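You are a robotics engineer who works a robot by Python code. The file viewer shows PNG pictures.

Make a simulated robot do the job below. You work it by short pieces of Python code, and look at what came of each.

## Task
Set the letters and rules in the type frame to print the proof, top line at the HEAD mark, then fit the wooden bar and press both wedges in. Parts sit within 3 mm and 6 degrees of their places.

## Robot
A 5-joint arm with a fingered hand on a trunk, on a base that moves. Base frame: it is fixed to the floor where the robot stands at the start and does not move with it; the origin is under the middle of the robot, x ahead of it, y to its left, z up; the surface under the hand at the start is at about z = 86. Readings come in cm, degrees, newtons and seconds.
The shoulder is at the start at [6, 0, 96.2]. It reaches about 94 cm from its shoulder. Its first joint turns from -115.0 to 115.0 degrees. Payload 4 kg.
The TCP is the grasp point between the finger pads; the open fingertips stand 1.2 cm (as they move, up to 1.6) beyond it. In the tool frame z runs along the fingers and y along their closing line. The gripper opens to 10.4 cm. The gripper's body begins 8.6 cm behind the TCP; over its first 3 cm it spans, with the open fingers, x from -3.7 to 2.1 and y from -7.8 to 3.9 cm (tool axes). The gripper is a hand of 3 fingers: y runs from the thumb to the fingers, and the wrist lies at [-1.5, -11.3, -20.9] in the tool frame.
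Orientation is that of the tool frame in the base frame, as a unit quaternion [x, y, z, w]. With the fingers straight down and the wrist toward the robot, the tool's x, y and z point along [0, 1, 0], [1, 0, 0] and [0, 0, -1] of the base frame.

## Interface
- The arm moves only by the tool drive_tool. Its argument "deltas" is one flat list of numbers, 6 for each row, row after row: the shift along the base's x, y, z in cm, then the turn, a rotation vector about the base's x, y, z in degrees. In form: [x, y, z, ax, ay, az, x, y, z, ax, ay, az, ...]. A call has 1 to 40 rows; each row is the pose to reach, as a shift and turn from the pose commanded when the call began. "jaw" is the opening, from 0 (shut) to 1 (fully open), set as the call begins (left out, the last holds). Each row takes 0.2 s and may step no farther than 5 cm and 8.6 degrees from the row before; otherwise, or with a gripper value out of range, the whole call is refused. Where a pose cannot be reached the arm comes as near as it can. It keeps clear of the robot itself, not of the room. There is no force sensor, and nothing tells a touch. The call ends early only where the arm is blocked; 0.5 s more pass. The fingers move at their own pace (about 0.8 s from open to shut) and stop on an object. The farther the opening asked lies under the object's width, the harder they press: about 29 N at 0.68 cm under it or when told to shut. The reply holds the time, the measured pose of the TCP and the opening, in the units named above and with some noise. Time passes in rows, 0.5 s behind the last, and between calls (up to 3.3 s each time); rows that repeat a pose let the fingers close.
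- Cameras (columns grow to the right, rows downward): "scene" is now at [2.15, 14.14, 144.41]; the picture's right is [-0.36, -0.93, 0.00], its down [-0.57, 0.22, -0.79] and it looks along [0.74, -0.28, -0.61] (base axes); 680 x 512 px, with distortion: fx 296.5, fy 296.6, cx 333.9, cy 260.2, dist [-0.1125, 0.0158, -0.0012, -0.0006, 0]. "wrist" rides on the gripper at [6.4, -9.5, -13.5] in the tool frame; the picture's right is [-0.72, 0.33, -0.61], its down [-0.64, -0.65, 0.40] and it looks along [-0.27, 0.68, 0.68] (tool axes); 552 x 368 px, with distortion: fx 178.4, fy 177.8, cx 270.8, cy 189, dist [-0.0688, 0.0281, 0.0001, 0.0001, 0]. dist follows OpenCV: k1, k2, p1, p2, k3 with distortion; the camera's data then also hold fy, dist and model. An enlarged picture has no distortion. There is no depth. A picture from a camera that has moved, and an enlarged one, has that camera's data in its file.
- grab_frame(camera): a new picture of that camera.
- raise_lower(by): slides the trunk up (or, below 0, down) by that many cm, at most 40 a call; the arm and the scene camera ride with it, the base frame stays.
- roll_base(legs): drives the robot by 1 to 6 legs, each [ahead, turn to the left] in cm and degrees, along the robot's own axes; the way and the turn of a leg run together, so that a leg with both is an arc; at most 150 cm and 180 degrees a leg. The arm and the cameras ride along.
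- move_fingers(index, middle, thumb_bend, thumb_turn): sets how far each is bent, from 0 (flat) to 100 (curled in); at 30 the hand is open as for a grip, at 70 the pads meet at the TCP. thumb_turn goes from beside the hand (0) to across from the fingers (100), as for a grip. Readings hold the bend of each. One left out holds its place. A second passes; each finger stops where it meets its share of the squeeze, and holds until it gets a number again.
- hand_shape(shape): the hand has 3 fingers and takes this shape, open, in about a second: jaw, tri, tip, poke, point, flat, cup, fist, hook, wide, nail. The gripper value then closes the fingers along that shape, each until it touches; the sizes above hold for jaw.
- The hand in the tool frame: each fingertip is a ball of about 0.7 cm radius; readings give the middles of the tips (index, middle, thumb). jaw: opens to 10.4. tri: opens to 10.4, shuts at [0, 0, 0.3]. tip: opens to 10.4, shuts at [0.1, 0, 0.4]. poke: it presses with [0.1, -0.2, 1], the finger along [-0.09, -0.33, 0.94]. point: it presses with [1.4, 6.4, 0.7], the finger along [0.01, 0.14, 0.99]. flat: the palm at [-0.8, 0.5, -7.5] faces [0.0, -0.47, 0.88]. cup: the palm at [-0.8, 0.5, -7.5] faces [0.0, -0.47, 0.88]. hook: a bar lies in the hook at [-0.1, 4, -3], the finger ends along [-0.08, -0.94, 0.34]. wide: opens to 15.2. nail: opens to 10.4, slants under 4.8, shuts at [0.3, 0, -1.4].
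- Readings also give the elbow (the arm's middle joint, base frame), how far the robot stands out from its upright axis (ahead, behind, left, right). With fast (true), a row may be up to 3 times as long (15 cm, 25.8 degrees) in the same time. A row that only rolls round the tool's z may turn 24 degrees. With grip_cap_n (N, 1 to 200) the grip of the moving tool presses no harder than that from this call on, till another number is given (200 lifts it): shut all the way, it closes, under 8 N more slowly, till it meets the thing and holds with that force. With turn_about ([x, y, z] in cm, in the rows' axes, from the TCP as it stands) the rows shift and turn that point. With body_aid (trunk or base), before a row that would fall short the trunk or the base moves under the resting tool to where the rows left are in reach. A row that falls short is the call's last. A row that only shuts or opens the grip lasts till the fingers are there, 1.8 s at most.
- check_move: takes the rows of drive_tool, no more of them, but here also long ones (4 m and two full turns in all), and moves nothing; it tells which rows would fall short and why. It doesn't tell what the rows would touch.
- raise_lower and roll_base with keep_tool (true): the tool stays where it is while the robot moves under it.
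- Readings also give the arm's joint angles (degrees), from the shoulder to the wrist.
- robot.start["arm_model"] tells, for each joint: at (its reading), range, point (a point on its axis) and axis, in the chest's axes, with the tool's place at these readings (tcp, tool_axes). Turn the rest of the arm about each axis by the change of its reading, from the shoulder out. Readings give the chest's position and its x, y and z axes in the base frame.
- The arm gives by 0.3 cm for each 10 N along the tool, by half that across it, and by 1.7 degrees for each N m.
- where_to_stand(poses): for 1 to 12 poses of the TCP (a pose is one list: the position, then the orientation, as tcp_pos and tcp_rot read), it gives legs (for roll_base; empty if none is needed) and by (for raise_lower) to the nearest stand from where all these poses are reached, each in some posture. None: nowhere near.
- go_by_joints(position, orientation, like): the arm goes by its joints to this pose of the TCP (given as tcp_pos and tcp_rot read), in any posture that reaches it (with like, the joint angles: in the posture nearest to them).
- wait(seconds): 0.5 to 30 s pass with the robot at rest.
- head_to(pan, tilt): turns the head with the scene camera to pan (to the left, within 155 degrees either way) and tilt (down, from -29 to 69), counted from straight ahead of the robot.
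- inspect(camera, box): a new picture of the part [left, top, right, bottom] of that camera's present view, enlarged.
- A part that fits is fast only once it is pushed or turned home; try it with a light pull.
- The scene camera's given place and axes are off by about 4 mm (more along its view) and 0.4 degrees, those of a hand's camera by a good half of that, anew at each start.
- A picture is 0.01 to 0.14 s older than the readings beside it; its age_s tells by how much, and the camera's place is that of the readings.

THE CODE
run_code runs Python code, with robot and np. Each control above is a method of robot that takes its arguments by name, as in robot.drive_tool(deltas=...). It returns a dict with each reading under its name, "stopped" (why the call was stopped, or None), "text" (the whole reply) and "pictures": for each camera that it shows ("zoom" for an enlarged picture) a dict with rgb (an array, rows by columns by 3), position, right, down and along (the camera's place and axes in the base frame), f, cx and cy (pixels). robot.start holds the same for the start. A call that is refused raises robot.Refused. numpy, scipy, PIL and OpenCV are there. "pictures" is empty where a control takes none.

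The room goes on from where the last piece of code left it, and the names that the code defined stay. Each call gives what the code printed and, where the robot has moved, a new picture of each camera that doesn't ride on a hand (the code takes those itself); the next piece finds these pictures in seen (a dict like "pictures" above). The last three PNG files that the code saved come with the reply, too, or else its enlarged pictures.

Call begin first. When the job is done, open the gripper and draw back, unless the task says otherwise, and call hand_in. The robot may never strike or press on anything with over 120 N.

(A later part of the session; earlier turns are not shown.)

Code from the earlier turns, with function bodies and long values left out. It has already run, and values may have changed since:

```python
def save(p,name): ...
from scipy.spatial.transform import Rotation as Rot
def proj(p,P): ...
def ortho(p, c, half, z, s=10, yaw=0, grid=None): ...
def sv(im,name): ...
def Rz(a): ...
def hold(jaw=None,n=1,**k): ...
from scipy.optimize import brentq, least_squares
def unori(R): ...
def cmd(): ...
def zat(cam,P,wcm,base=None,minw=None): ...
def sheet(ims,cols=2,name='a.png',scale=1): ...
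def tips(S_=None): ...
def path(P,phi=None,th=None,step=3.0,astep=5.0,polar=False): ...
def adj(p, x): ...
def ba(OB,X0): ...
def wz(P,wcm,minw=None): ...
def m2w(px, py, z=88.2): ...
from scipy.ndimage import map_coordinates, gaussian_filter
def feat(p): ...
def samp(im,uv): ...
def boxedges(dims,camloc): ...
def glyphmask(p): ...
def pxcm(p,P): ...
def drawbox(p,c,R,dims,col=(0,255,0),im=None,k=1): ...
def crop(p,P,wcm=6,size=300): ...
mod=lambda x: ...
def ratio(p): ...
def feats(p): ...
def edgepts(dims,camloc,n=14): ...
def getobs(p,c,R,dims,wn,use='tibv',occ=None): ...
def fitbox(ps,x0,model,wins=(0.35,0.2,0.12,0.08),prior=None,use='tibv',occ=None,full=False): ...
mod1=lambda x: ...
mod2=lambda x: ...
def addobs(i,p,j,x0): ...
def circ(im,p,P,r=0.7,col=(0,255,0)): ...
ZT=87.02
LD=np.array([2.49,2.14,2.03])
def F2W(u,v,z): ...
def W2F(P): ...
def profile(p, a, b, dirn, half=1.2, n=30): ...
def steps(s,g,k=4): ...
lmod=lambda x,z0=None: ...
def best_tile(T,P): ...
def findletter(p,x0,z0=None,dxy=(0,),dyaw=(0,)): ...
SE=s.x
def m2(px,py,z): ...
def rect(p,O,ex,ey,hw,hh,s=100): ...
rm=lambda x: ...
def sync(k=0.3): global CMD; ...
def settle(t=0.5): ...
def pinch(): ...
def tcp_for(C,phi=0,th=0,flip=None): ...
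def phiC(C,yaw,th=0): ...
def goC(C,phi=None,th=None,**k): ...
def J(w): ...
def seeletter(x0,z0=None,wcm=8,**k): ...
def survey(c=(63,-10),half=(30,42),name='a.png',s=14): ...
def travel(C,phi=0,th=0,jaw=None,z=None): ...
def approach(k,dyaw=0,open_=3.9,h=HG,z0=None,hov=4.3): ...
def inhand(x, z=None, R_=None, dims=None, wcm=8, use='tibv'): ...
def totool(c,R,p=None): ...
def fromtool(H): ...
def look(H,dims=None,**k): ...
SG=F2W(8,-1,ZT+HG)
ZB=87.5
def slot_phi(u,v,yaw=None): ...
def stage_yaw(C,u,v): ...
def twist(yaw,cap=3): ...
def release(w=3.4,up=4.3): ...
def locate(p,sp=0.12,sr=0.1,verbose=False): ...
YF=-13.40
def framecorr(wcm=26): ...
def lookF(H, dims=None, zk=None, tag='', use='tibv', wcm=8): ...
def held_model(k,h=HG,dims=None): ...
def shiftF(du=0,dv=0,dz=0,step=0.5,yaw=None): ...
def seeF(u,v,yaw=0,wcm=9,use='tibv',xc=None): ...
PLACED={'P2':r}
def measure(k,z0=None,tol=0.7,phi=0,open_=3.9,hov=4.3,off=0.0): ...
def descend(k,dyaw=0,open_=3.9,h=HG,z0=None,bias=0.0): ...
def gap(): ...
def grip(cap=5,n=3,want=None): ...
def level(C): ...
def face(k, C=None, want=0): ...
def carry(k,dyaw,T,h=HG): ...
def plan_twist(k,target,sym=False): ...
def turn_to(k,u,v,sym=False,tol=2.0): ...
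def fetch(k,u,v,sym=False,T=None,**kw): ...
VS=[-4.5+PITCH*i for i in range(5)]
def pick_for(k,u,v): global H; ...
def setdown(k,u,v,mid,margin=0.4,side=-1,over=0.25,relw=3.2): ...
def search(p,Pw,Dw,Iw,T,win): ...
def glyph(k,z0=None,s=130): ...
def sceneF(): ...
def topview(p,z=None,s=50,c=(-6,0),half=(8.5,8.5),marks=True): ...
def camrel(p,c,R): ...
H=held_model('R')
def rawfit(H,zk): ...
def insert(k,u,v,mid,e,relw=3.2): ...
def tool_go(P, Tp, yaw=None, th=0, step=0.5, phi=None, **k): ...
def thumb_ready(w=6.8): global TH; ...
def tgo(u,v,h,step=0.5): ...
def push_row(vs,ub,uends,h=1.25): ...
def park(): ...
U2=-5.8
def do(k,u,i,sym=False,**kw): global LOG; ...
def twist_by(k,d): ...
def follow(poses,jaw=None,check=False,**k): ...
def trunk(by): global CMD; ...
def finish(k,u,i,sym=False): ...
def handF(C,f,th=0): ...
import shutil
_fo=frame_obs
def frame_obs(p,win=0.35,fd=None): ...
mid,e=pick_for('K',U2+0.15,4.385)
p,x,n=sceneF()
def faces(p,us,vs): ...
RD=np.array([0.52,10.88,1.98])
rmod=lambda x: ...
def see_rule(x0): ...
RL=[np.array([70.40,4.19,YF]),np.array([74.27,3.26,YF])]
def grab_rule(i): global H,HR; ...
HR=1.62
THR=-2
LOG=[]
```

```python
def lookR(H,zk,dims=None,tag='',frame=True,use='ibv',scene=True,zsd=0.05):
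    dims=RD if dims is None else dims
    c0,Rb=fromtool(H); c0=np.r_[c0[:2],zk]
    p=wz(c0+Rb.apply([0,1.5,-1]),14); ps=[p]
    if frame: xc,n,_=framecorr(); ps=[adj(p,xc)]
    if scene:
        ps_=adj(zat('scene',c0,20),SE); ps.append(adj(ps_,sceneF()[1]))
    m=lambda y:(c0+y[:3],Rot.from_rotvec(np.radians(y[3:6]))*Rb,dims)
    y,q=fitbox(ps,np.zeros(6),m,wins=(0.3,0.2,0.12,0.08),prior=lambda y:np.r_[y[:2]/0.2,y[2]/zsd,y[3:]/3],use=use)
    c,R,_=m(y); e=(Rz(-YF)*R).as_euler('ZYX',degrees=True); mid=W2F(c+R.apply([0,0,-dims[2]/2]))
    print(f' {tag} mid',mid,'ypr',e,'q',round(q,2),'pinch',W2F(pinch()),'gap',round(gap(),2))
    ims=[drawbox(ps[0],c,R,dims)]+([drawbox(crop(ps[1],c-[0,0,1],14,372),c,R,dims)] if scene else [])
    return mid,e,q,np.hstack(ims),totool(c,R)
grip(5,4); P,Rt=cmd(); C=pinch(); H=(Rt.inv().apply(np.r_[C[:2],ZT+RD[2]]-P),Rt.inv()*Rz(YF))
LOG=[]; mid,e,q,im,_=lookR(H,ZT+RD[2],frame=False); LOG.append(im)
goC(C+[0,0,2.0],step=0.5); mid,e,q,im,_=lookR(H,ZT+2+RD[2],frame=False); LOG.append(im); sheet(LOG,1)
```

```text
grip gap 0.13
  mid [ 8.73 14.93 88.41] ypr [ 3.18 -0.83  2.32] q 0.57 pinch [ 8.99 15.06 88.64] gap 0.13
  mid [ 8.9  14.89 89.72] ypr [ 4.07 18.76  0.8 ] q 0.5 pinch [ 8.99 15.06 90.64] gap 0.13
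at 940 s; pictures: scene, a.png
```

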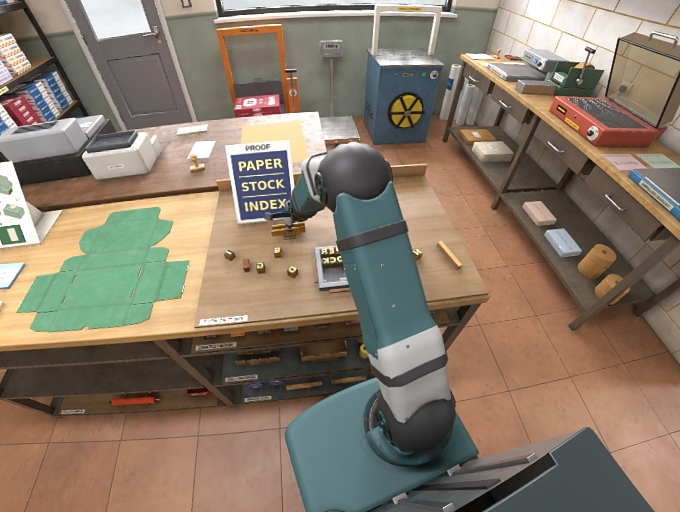

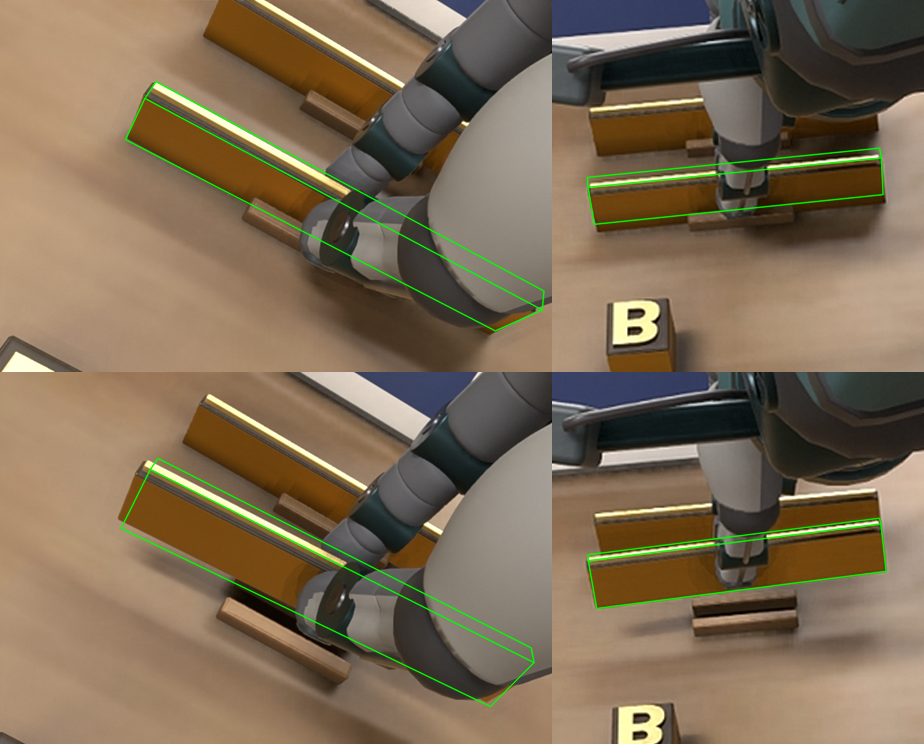

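```python
def search2(p,Pw,Dw,Iw,T,win,sc,key='brass'):
    uv=proj(p,Pw); t=proj(p,Pw+0.01*Dw)-uv; t/=np.linalg.norm(t,axis=1,keepdims=True)+1e-12; nr=np.c_[-t[:,1],t[:,0]]
    nr*=-np.sign(((proj(p,Pw+0.01*Iw)-uv)*nr).sum(1)+1e-12)[:,None]
    win=np.ceil(win); m=int(max(4,0.22*sc)); s=np.arange(-win-m-1,win+4.01,0.5); G=uv[:,None]+s[None,:,None]*nr[:,None]
    F3=sum(samp(feats(p),G+k*t[:,None]) for k in (-1.5,0,1.5))/3; F=F3[...,0]
    br=(F<-3)&(F3[...,2]<0.88*F3[...,1])&(F3[...,1]<200)
    g=np.zeros_like(F); g[:,1:-1]=F[:,2:]-F[:,:-2]
    cs=np.cumsum(np.c_[np.zeros(len(uv)),br],1); idx=np.arange(len(s)); lo=np.clip(idx-2*m,0,None); hi=np.clip(idx-3,1,None)
    ins=(cs[:,hi]-cs[:,lo])/np.maximum(hi-lo,1)
    sc_=np.where((ins>0.95)&(np.abs(s)<=win)[None],np.minimum(g,15)+0.1*g,-1)*np.exp(-0.5*(s/(1.5*win))**2)
    i=np.clip(sc_.argmax(1),2,len(s)-3); k=np.arange(len(uv)); best=sc_[k,i]
    i=i+(g[k,i+1]>g[k,i])*1-((g[k,i-1]>g[k,i])&(g[k,i+1]<=g[k,i]))*1
    a,b,c=g[k,i-1],g[k,i],g[k,i+1]; den=np.minimum(a-2*b+c,-1e-6); e=uv+(s[i]+np.clip(0.5*(a-c)/den,-1,1)*0.5)[:,None]*nr
    H_,W_=p['rgb'].shape[:2]; ok=(uv[:,0]>4)&(uv[:,0]<W_-5)&(uv[:,1]>4)&(uv[:,1]<H_-5)&(best>2.5)
    return e,nr,ok
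def fit2(ps,x0,model,prior,wins=(0.4,0.25,0.12,0.08),skip=None):
    x=np.array(x0,float)
    for wn in wins:
        c,R,dims=model(x); obs=[]; tot=0
        for p in ps:
            U,D,T,I=edgepts(np.array(dims),R.inv().apply(p['position']-c)); k=(T!='t')
            k&=~((np.abs(D[:,0])>0.5)&(dims[0]<1))
            if skip is not None: k&=~skip(U*dims,T)
            U,D,T,I=U[k],D[k],T[k],I[k]; I=I.copy(); sc=pxcm(p,c)
            if dims[0]<1:
                U=U.copy(); vv=T=='v'; U[vv,0]=np.sign(R.inv().apply(p['position']-c)[0])*0.5 if False else U[vv,0]; I[vv]=np.c_[0*U[vv,0],-U[vv,1],0*U[vv,0]]
            e,nr,ok=search2(p,c+R.apply(U*dims),R.apply(D),R.apply(I),T,max(2,wn*sc),sc); obs.append((p,U[ok],e[ok],nr[ok],sc)); tot+=len(U)
        def res(x):
            c,R,dims=model(x); return np.concatenate([((proj(p,c+R.apply(U*dims))-e)*nr).sum(1)/sc/0.03 for p,U,e,nr,sc in obs if len(U)])
        if sum(len(o[1]) for o in obs)<8: return x,0.0
        w=1.0
        for it in range(4):
            x=least_squares(lambda x:np.r_[res(x)*w*0.5,prior(x)],x).x; r=res(x); w=1/np.sqrt(1+(r/max(1,wn/0.12))**2)
    return x,float((np.abs(r)<2).sum()/tot)
def lookR(H,zk,dims=None,tag='',frame=True,scene=True,zsd=0.05,rsd=(2,3,4),wins=(0.45,0.25,0.12,0.08),skip=None):
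    dims=RD if dims is None else dims
    c0,Rb=fromtool(H); c0=np.r_[c0[:2],zk]
    p=wz(c0+Rb.apply([0,1.5,-1]),14); ps=[p]
    if frame: xc,n,_=framecorr(); ps=[adj(p,xc)]
    if scene: ps.append(adj(adj(zat('scene',c0,20),SE),sceneF()[1]))
    m=lambda y:(c0+y[:3],Rb*Rot.from_rotvec(np.radians(y[3:6])),dims)
    def m2(y):
        qs=[adj(ps[0],np.r_[y[6:9],0,0,0])]
    y,q=fit2(ps,np.zeros(6),m,lambda y:np.r_[y[:2]/0.25,y[2]/zsd,y[3:]/np.array(rsd)],wins,skip)
    c,R,_=m(y); e=(Rz(-YF)*R).as_euler('ZYX',degrees=True); mid=W2F(c+R.apply([0,0,-dims[2]/2]))
    print(f' {tag} mid',mid,'yaw,lean,roll',e,'q',round(q,2),'pinch',W2F(pinch()),'gap',round(gap(),2))
    ims=[drawbox(ps[0],c,R,dims)]+([drawbox(crop(ps[1],c-[0,0,1],14,372),c,R,dims)] if scene else [])
    return mid,e,q,np.hstack(ims),totool(c,R)
LOG=[]
for sc_ in (True,False):
    mid,e,q,im,_=lookR(H,ZT+2+RD[2],frame=False,scene=sc_); LOG.append(im)
sheet(LOG,1)
```

```text
mid [ 8.56 14.93 89.92] yaw,lean,roll [-0.86  1.06 -3.19] q 0.48 pinch [ 8.99 15.06 90.64] gap 0.13
  mid [ 8.66 15.07 90.01] yaw,lean,roll [ 2.77  1.83 -0.1 ] q 0.45 pinch [ 8.99 15.06 90.64] gap 0.13
at 940 s; pictures: a.png
```

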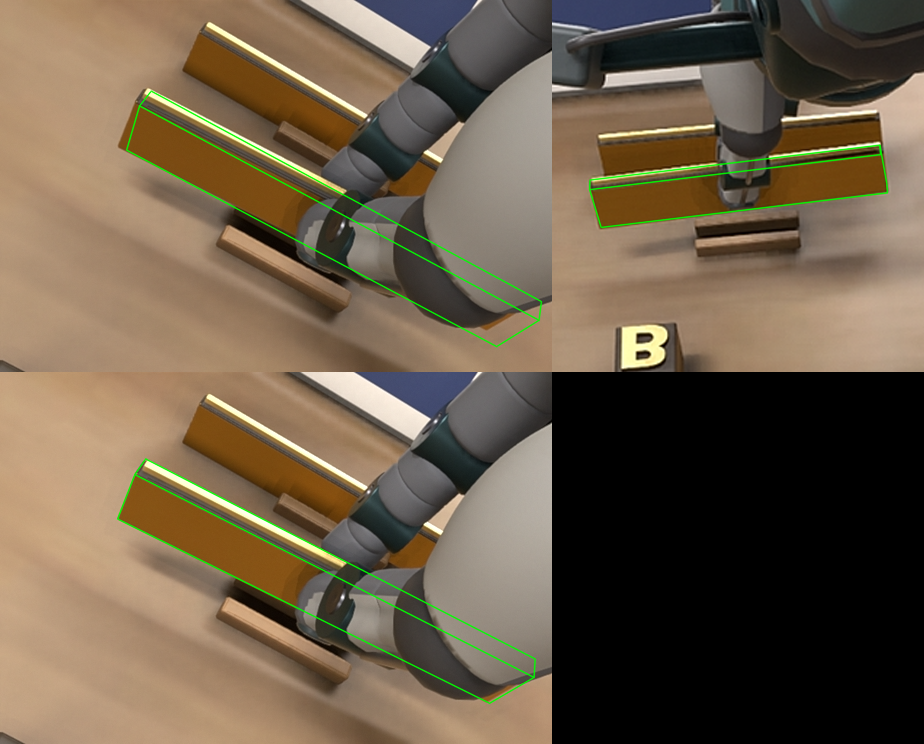

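```python
H=_
def rule_turn(H,u,dims=None,h=None,T=None):
    dims=RD if dims is None else dims; h=HR if h is None else h; T=SG if T is None else T
    th=unori(cmd()[1])[2]; f=unori(cmd()[1])[1]
    travel(T,f,th); goC(np.r_[T[:2],ZT+h+1.0],step=2); settle(); sync(); goC(np.r_[T[:2],ZT+h-0.03],step=0.4)
    want=YF+level(T)-level(F2W(u,0,ZB+h))
    for it in range(4):
        mid,e,q,im,H=lookR(H,ZT+dims[2],dims,frame=False,scene=False,rsd=(0.5,3,4),tag='table'); LOG.append(im)
        if q<0.25: raise RuntimeError('fit')
        d=want-(YF+e[0]); print('  to turn',d)
        if abs(d)<0.5: break
        c,R=fromtool(H); C=pinch(); y=unori(cmd()[1])[0]+d; goC(C,phiC(C,y,th),th,astep=2); H=totool(c,Rz(d)*R)
    goC(pinch()+[0,0,1.5],step=0.5); mid,e,q,im,H=lookR(H,ZT+1.47+dims[2],dims,frame=False,scene=False,tag='lifted'); LOG.append(im); print('want',want-YF)
    return H
LOG=[]; H=rule_turn(H,-3.26); sheet(LOG,3,scale=0.8)
```

```text
table mid [ 7.71 -0.9  88.01] yaw,lean,roll [-11.34   1.5   -0.1 ] q 0.45 pinch [ 7.9  -1.02 88.61] gap 0.13
  to turn 9.854786601603415
 table mid [ 7.64 -1.13 87.98] yaw,lean,roll [-9.72  2.24 -0.06] q 0.66 pinch [ 7.9  -1.02 88.61] gap 0.15
  to turn 8.229316955879185
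 table mid [ 7.62 -1.06 88.01] yaw,lean,roll [-9.68  1.46 -0.18] q 0.62 pinch [ 7.9  -1.02 88.61] gap 0.23
  to turn 8.190768008196589
 table mid [ 7.86 -1.19 88.02] yaw,lean,roll [ 3.32  1.36 -0.1 ] q 0.58 pinch [ 7.9  -1.02 88.61] gap 0.23
  to turn -4.814423943066872
 lifted mid [ 7.69 -1.22 89.48] yaw,lean,roll [14.21  3.13 -2.38] q 0.44 pinch [ 7.9  -1.02 90.11] gap 0.24
want -1.4896078948707139
at 953 s; pictures: scene, a.png
```

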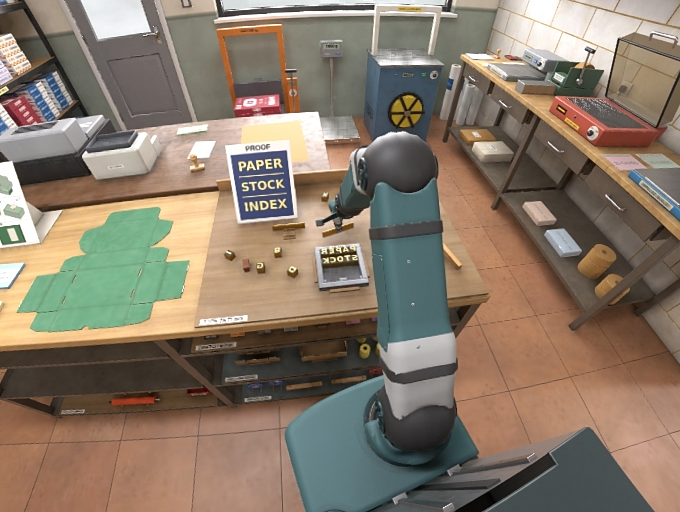

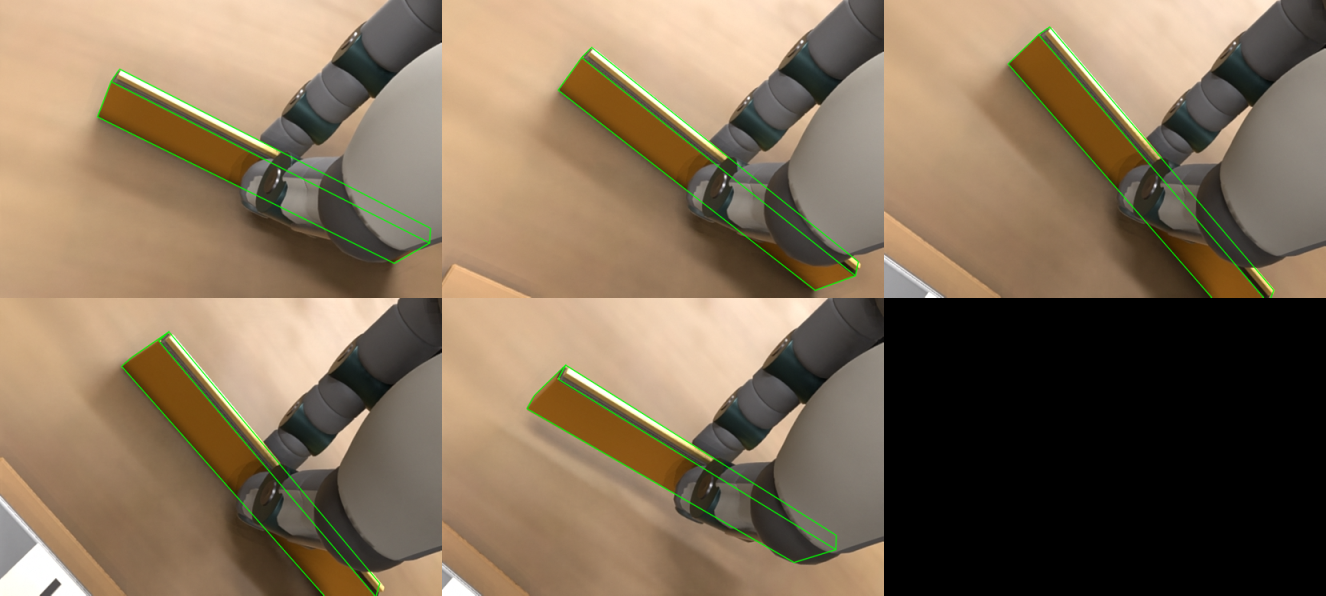

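```python
def rule_align(H,e,u,dims=None,h=None,T=None,tol=0.6,nit=4,lookf=None):
    dims=RD if dims is None else dims; h=HR if h is None else h; T=SG if T is None else T; th=unori(cmd()[1])[2]; lookf=lookR if lookf is None else lookf
    want=level(T)-level(F2W(u,0,ZB+h))
    for it in range(nit):
        d=want-e[0]; print('  to turn',d,'roll',e[2])
        if abs(d)<tol and abs(e[2])<1.2: break
        d=float(np.clip(d,-16,16)); c,R=fromtool(H); C=pinch(); y=unori(cmd()[1])[0]+d; goC(C,phiC(C,y,th),th,astep=3)
        goC(np.r_[T[:2],ZT+h-0.03],step=0.3); goC(np.r_[T[:2],ZT+h+1.47],step=0.4); settle()
        H=totool(c,Rz(YF+e[0]+d))
        mid,e,q,im,H=lookf(H,ZT+1.47+dims[2],dims,frame=False,scene=False,tag='lifted',rsd=(1.5,3,4)); LOG.append(im)
        if q<0.25: raise RuntimeError('fit')
    return H,e
LOG=[]; H,e=rule_align(H,np.array([14.2,3,-2.4]),-3.26); sheet(LOG,3,scale=0.8); print(unori(cmd()[1]))
```

```text
to turn -15.691290485843307 roll -2.4
 lifted mid [ 7.82 -0.91 89.44] yaw,lean,roll [-8.02  3.03  5.2 ] q 0.55 pinch [ 7.9  -1.02 90.11] gap 0.18
  to turn 6.528015241279048 roll 5.20331775718182
 lifted mid [ 7.75 -1.06 89.46] yaw,lean,roll [-0.3   4.62  2.54] q 0.55 pinch [ 7.9  -1.02 90.11] gap 0.18
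  to turn -1.1889703077738607 roll 2.539996583536265
 lifted mid [ 7.64 -1.11 89.47] yaw,lean,roll [-2.    5.13  2.05] q 0.55 pinch [ 7.9  -1.02 90.11] gap 0.24
  to turn 0.5097964859747321 roll 2.0515970532376793
 lifted mid [ 7.43 -1.12 89.48] yaw,lean,roll [-1.15  3.58  0.39] q 0.47 pinch [ 7.9  -1.02 90.11] gap 0.14
(np.float64(-17.375743765090725), np.float64(4.059121699514975), np.float64(-1.9999999999999964))
at 970 s; pictures: scene, a.png
```

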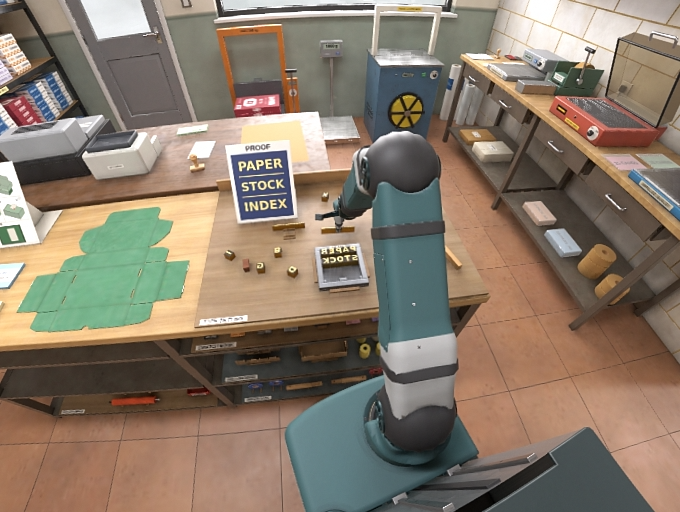

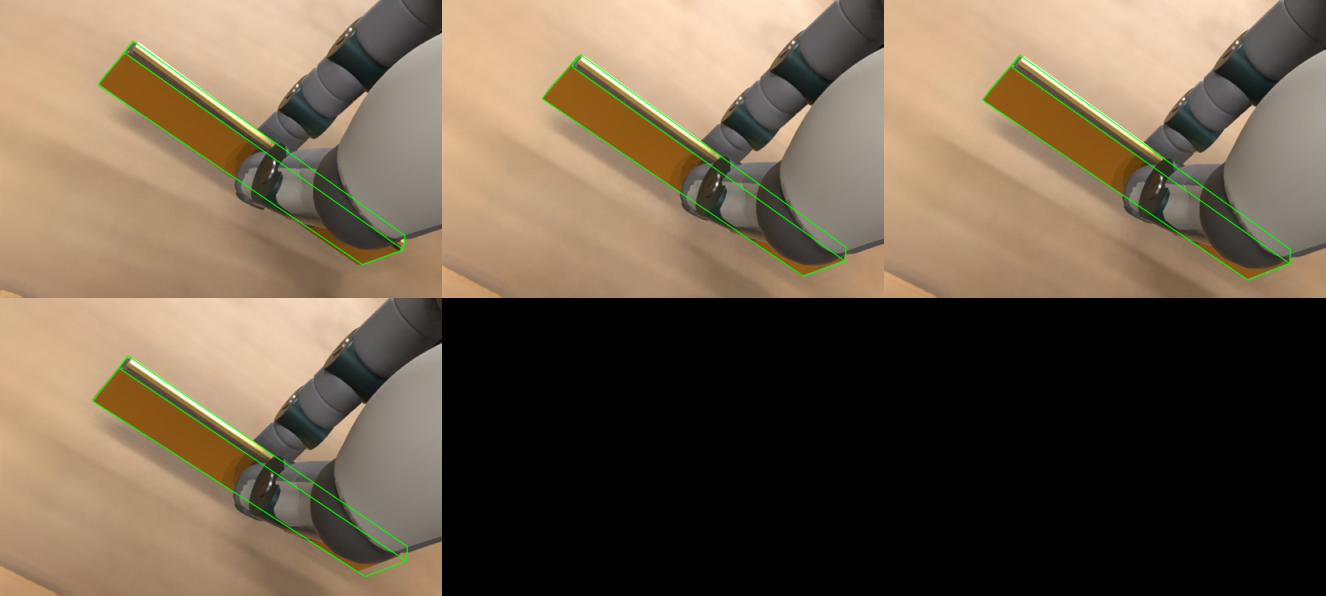

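```python
US=-3.24
def shiftT(du=0,dv=0,dz=0,step=0.4,dyaw=0,dth=0):
    y,f,t=unori(cmd()[1]); C=pinch()+Rz(YF).apply([du,dv,dz]); return goC(C,phiC(C,y+dyaw,t+dth),t+dth,step=step)
y,f,t=unori(cmd()[1]); travel(F2W(US+0.25,0.05,0),f*1.1,t-4); goC(F2W(US+0.25,0.05,ZB+HR+2.75),step=1); settle(); sync()
mid,e,q,im,H=lookR(H,ZB+2.75+RD[2],scene=False,tag='hover',rsd=(1.5,3,4))
p,x,n=sceneF(); sheet([im,topview(p,z=ZB+2.75+2.2,s=37,c=(-3,0),half=(5,7.5)),topview(p,z=ZB+2.75,s=37,c=(-3,0),half=(5,7.5))],3)
```

```text
hover mid [-3.56  0.01 91.24] yaw,lean,roll [-5.1   2.39  0.97] q 0.32 pinch [-2.98  0.07 91.86] gap 0.14
at 974 s; pictures: scene, a.png
```

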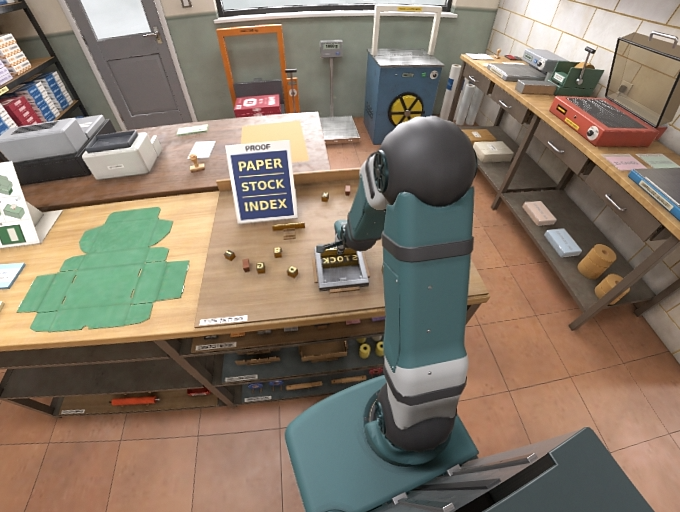

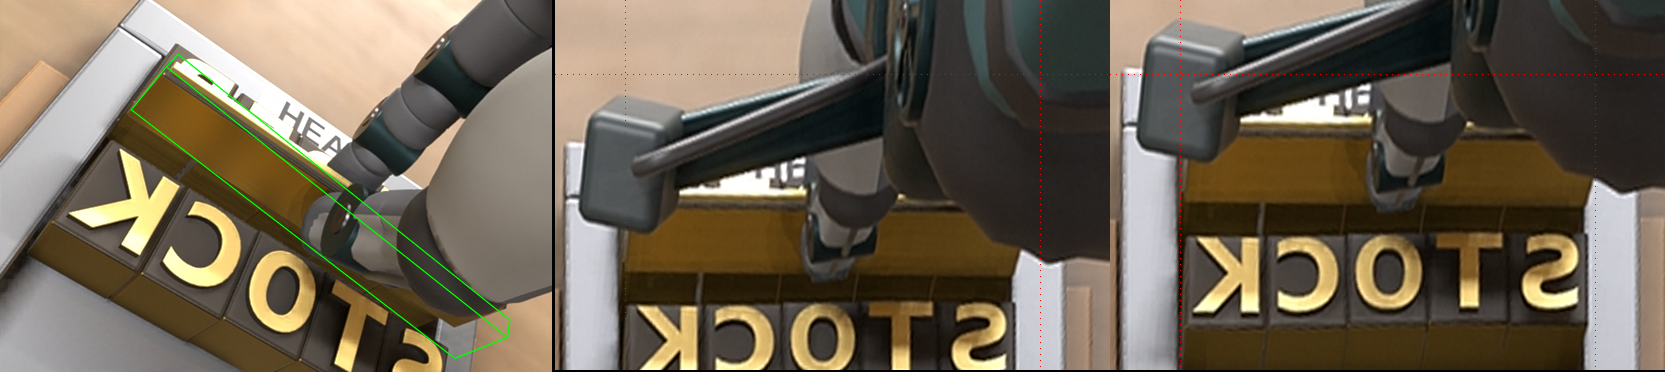

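```python
def gridview(p,z,c,half,s=80,us=(),vs=()):
    im=ortho(p,F2W(c[0],c[1],0),half,z,s=s,yaw=YF)
    for v in vs:
        x=int(round((half[1]-(v-c[1]))*s))
        if 0<=x<im.shape[1]: im[::5,x]=(0,255,255)
    for u in us:
        y=int(round((half[0]-(u-c[0]))*s))
        if 0<=y<im.shape[0]: im[y,::5]=(0,255,255)
    return im
def slotviews(hb,u,t=0.54,ln=10.9,half=(2.2,6.6)):
    xc,n,_=framecorr(); pw=adj(wz(F2W(u,0.5,ZB+hb+0.5),17),xc); ps,x,n=sceneF()
    a=gridview(pw,ZB+hb,(u,0),half,us=(u-t/2,u+t/2),vs=(-ln/2,ln/2)); b=gridview(ps,ZB+hb,(u,0),half,us=(u-t/2,u+t/2),vs=(-ln/2,ln/2))
    sheet([a,b],1); return pw,ps
pw,ps=slotviews(2.75,US)
```

```text
at 974 s; pictures: a.png
```

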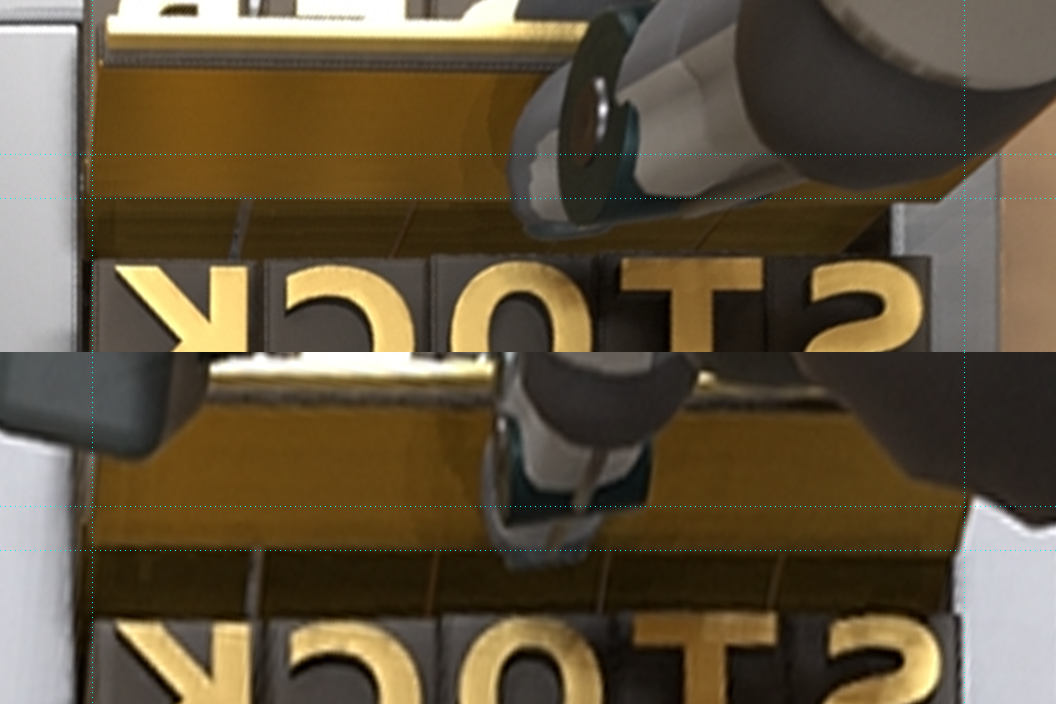

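```python
shiftT(du=-0.05,dv=-0.03,dz=-0.2); shiftT(dz=-1.05,step=0.25); settle(); print([W2F(t) for t in tips()],gap())
pw,ps=slotviews(2.28+1.5-2.28+2.25,US,t=0.3); save(pw,'b.png')
```

```text
[array([-2.36, -0.06, 90.72]), array([-4.05, -1.4 , 96.62]), array([-3.92, -0.1 , 90.75])] 0.14000000000000012
at 976 s; pictures: scene, a.png, b.png
```

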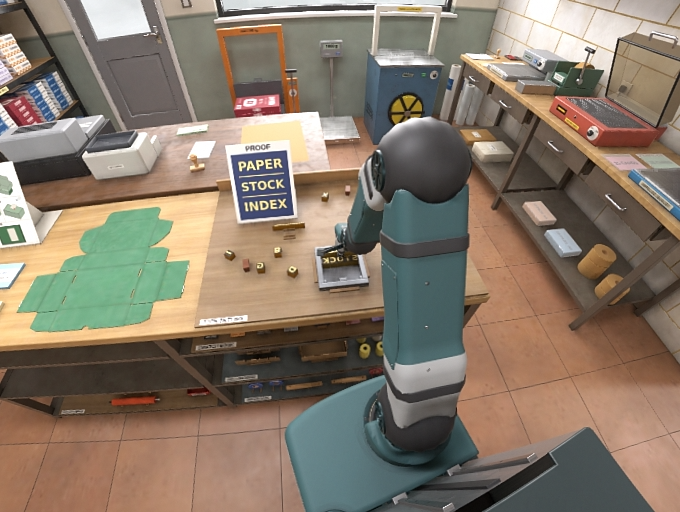

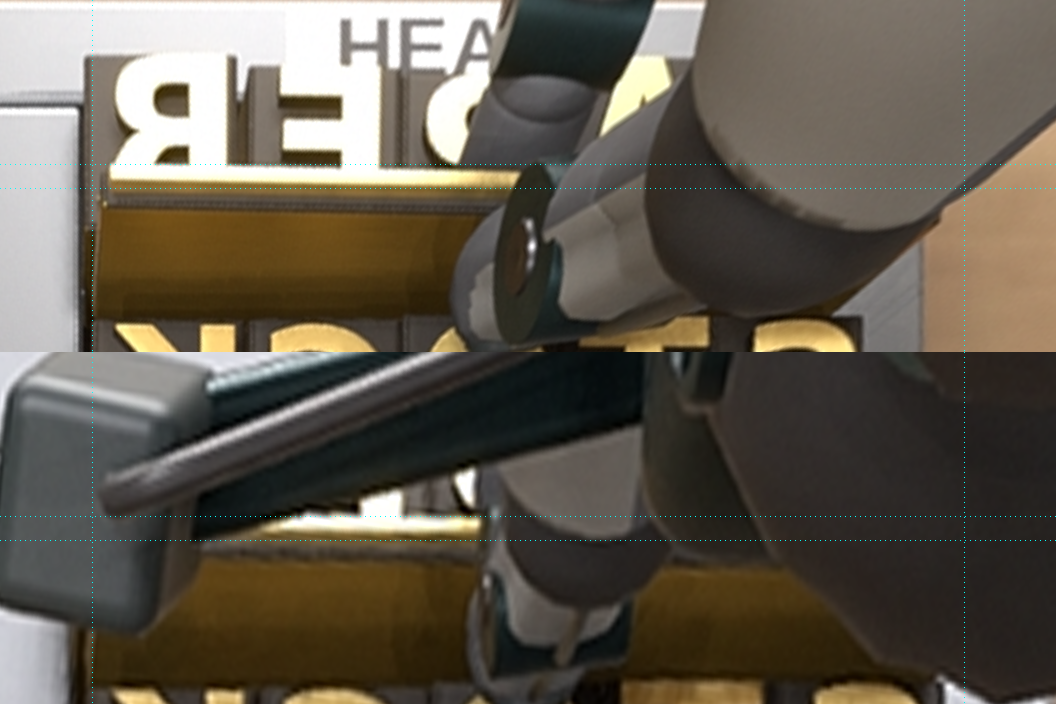

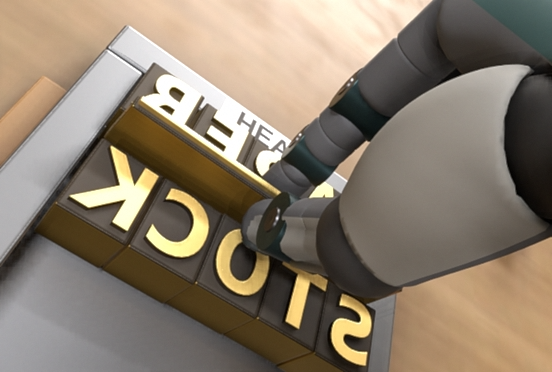

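```python
shiftT(dz=-0.1); hold(J(1.4),4,grip_cap_n=10); settle(); goC(pinch()+[0,0,2.5],step=0.6); pw=wz(F2W(-3.2,0,89),17); park()
p,x,n=sceneF(); sheet([pw,topview(p,s=45,c=(-4,0),half=(5,7.5))],2)
```

```text
at 983 s; pictures: scene, a.png
```

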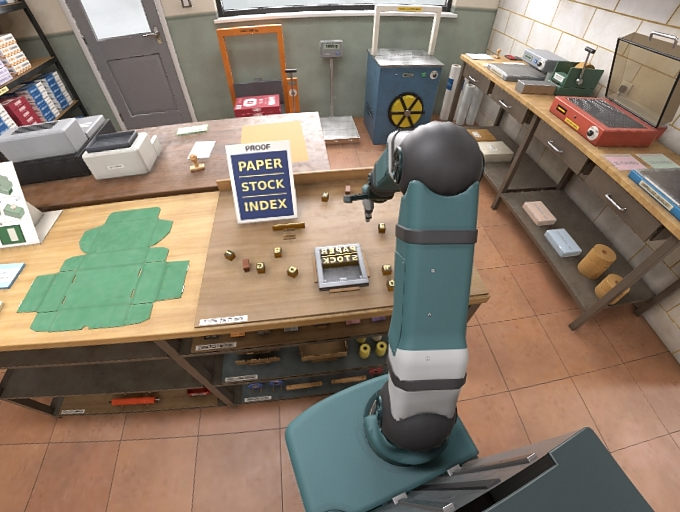

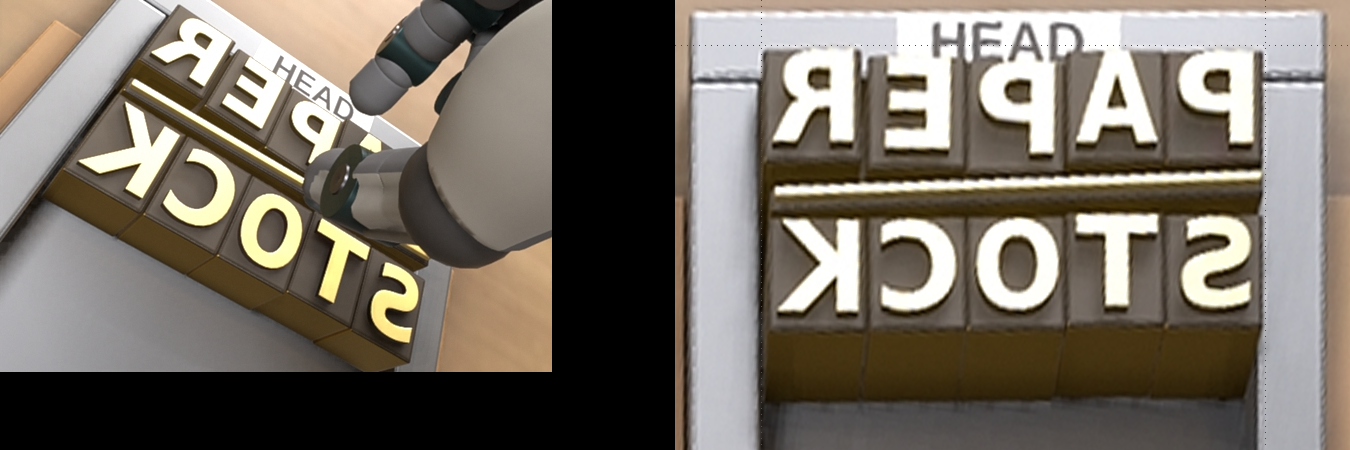

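```python
travel(F2W(-3,0,0)); thumb_ready()
push_row([-0.1,2.06,4.33,-2.3,-4.5],-7.4,[-6.45,-6.1]); park()
p,x,n=sceneF(); sv(gridview(p,ZB+LD[2],(-4,0),(5,7.5),s=70,us=(0,-2.55,-5.65),vs=(5.6,-5.6)),'a.png')
```

```text
thumb [ 0.   -4.22  0.3 ]
at 1022 s; pictures: scene, a.png
```

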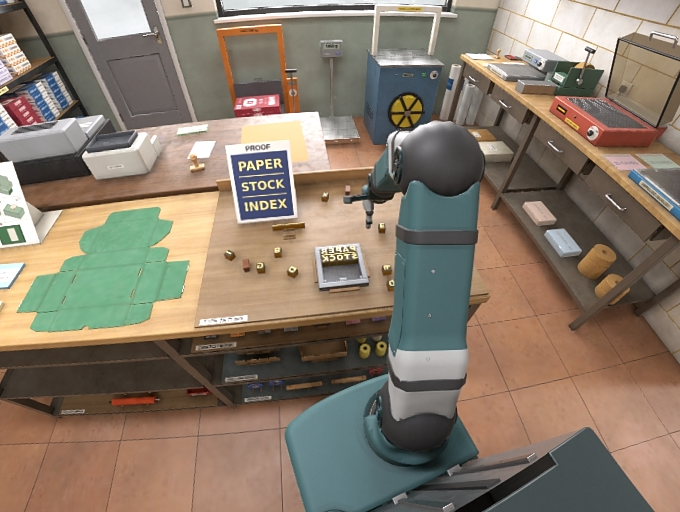

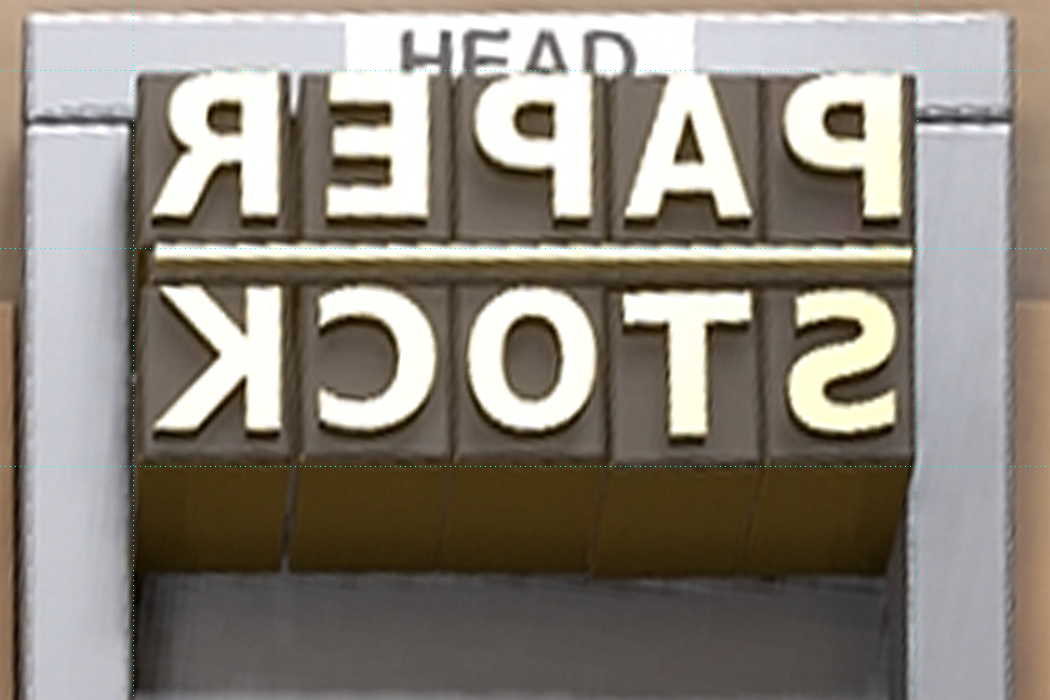

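```python
U3=-8.7; H3=1.68
def pick3(k,u,v,h=H3):
    global H
    descend(k,0,h=h); grip(5,want=2.55); H=held_model(k,h=h)
    goC(pinch()+[0,0,1.6],step=0.8); f=slot_phi(u,v); travel(F2W(u,v,0),f); goC(F2W(u,v,ZB+h+2.7),step=2); settle(); sync()
    mid,e,q,im=lookF(H,zk=ZB+2.7+LD[2],tag='hover'); LOG.append(im)
    if q<0.33 or gap()<1.8: raise RuntimeError('hover check')
    return mid,e
def set3(k,u,v,mid,h=H3,margin=0.4,over=0.25,lift=0.0):
    shiftF(du=u-mid[0],dv=v+margin-mid[1],dz=-0.2)
    shiftF(dz=ZB+h+0.5-pinch()[2],step=0.6); shiftF(dz=ZB+h-0.02-pinch()[2],step=0.3)
    mid,e,q,im=lookF(H,zk=ZB+LD[2],tag='down'); LOG.append(im)
    if q<0.3 or abs(e[1])>4 or abs(e[2])>4: sv(im,'a.png'); raise RuntimeError('down check')
    if abs(e[0])>1.2: shiftF(yaw=unori(cmd()[1])[0]-e[0]*1.2)
    shiftF(du=u-mid[0],dv=v-over-mid[1],step=0.2)
    mid,e,q,im=lookF(H,zk=ZB+LD[2],tag='slid'); LOG.append(im)
    shiftF(dv=0.2,dz=lift,step=0.2); hold(J(3.0),3,grip_cap_n=10); print('  open',round(gap(),2),[W2F(t) for t in tips()[[0,2]]]); LOG.append(crop(wz(pinch(),8),pinch(),8,360)['rgb'])
    c=pinch(); goC(c+[0,0,1.6],step=0.5); goC(c+[0,0,4.3],step=1.5)
    r,q,im,p=seeF(mid[0],mid[1]); LOG.append(im); print('SET',k,r,round(q,2)); PLACED[k]=r
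    return p
def do3(k,i,sym=False,lift=0.0,**kw):
    global LOG
    LOG=[]; fetch(k,U3,VS[i],sym,**kw); mid,e=pick3(k,U3+0.15,VS[i]+0.4); p=set3(k,U3,VS[i],mid,lift=lift)
    LOG.append(ortho(p,F2W(U3,VS[i]-1,0),(3,3),ZB+LD[2],s=60,yaw=YF)); sheet(LOG[-12:],6,scale=0.7)
do3('I',0,sym=True)
```

```text
I at [68.78 24.25 39.83] q 0.9
  down [-0.21 -0.08 -0.54] 0.75 phi -14.7
  grip gap 2.24
I at [ 65.45 -11.24  -8.45] q 0.89
 to turn -1.2 this step -1.2
  down [ 0.05  0.1  -1.06] 0.85 phi -2.6
  grip gap 2.3
 hover mid uvz [-8.76 -4.2  91.21] ypr [-0.85 -0.26  0.29] q 0.6 cam [-0.03 -0.06 -0.07] [48, 0, 42, 6] pinch [-8.56 -4.11 91.86] grip 2.24
 down mid uvz [-8.63 -4.19 88.52] ypr [0.74 0.54 0.52] q 0.59 cam [ 0.05  0.04 -0.11] [45, 0, 42, 4] pinch [-8.49 -4.01 89.16] grip 2.3
 slid mid uvz [-8.69 -4.51 88.52] ypr [-0.2   0.03  0.38] q 0.6 cam [-0.09  0.04 -0.05] [46, 0, 42, 14] pinch [-8.57 -4.57 89.16] grip 2.34
  open 2.8 [array([-6.63, -4.39, 89.16]), array([-10.83,  -4.32,  89.28])]
SET I [-8.62 -4.49 -0.01] 0.81
at 1062 s; pictures: scene, a.png
```

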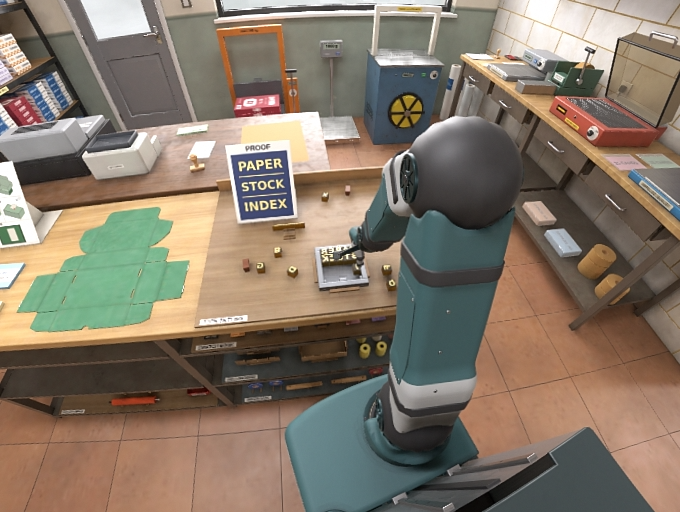

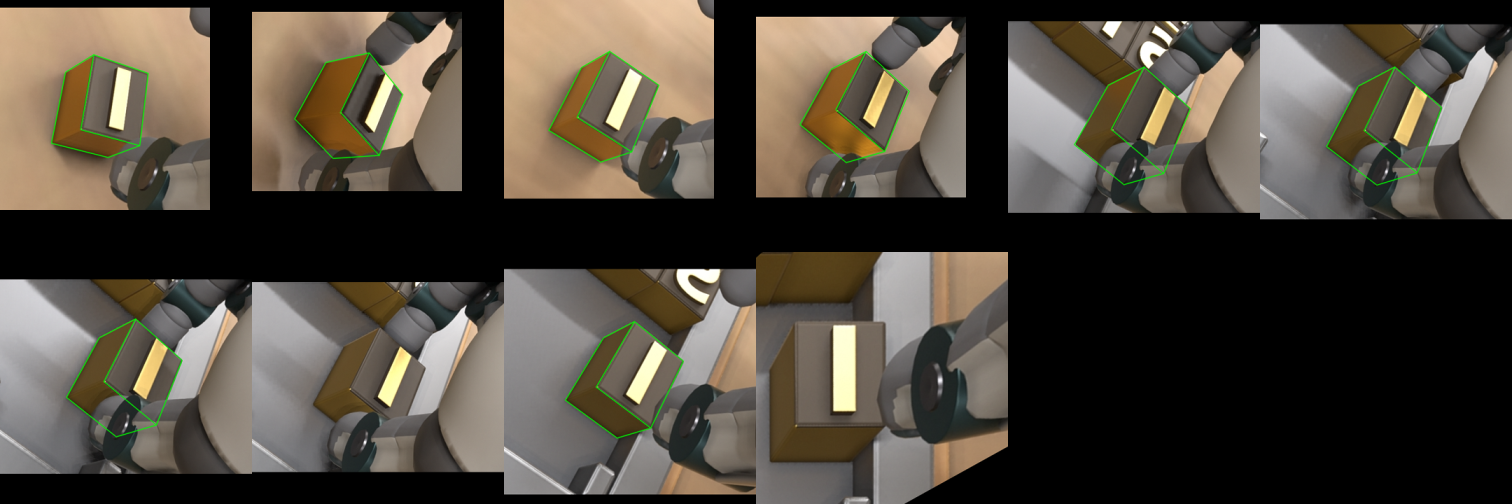

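```python
do3('N',1,sym=True); shutil.copy('a.png','b.png')
do3('D',2,lift=0.15)
```

```text
N at [ 47.87 -30.8   12.16] q 0.72
  down [0.03 0.08 0.66] 0.69 phi 35.0
  grip gap 1.71
N at [ 65.65 -10.9   35.67] q 0.69
 to turn -47.7 this step -47.7
  down [-0.14  0.16  1.26] 0.72 phi -37.1
  grip gap 2.37
N at [ 65.37 -10.96 -12.85] q 0.82
 to turn 0.7 this step 0.7
  down [ 0.01  0.2  -0.6 ] 0.72 phi 0.7
  grip gap 2.19
 hover mid uvz [-8.89 -1.99 91.22] ypr [-0.16  0.31 -1.27] q 0.5 cam [0.06 0.15 0.03] [40, 0, 43, 0] pinch [-8.54 -1.91 91.89] grip 2.14
 down mid uvz [-8.72 -1.76 88.51] ypr [0.12 0.31 0.21] q 0.5 cam [-0.03  0.03  0.01] [36, 0, 44, 0] pinch [-8.36 -1.82 89.16] grip 2.14
 slid mid uvz [-8.59 -2.25 88.52] ypr [-0.7  -0.07  0.28] q 0.6 cam [0.05 0.17 0.04] [39, 0, 43, 0] pinch [-8.34 -2.62 89.16] grip 1.98
  open 2.62 [array([-6.59, -2.41, 89.08]), array([-10.61,  -2.31,  89.21])]
SET N [-8.6  -2.29 -0.12] 0.67
D at [55.12  7.24 40.67] q 0.7
  down [-0.15  0.18 -0.04] 0.69 phi -26.8
  grip gap 2.26
D at [ 65.67 -11.06 -14.19] q 0.84
 to turn -0.8 this step -0.8
  down [-0.19 -0.02 -0.3 ] 0.67 phi 1.6
  grip gap 2.33
 hover mid uvz [-8.87  0.37 91.29] ypr [-6.97 22.35 -0.45] q 0.42 cam [ 0.03  0.18 -0.07] [31, 0, 46, 2] pinch [-8.51  0.31 91.86] grip 2.07
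 down mid uvz [-8.56  0.17 88.51] ypr [0.23 0.28 0.26] q 0.49 cam [-0.    0.11 -0.07] [26, 0, 46, 4] pinch [-8.34  0.24 89.16] grip 2.08
 slid mid uvz [-8.66 -0.09 88.52] ypr [-0.23  0.04  0.32] q 0.52 cam [-0.06  0.06  0.06] [30, 0, 46, 2] pinch [-8.48 -0.28 89.16] grip 2.09
  open 2.81 [array([-6.47, -0.02, 89.42]), array([-10.68,  -0.08,  89.52])]
SET D [-8.73 -0.09 -0.02] 0.7
at 1159 s; pictures: scene, b.png, a.png
```

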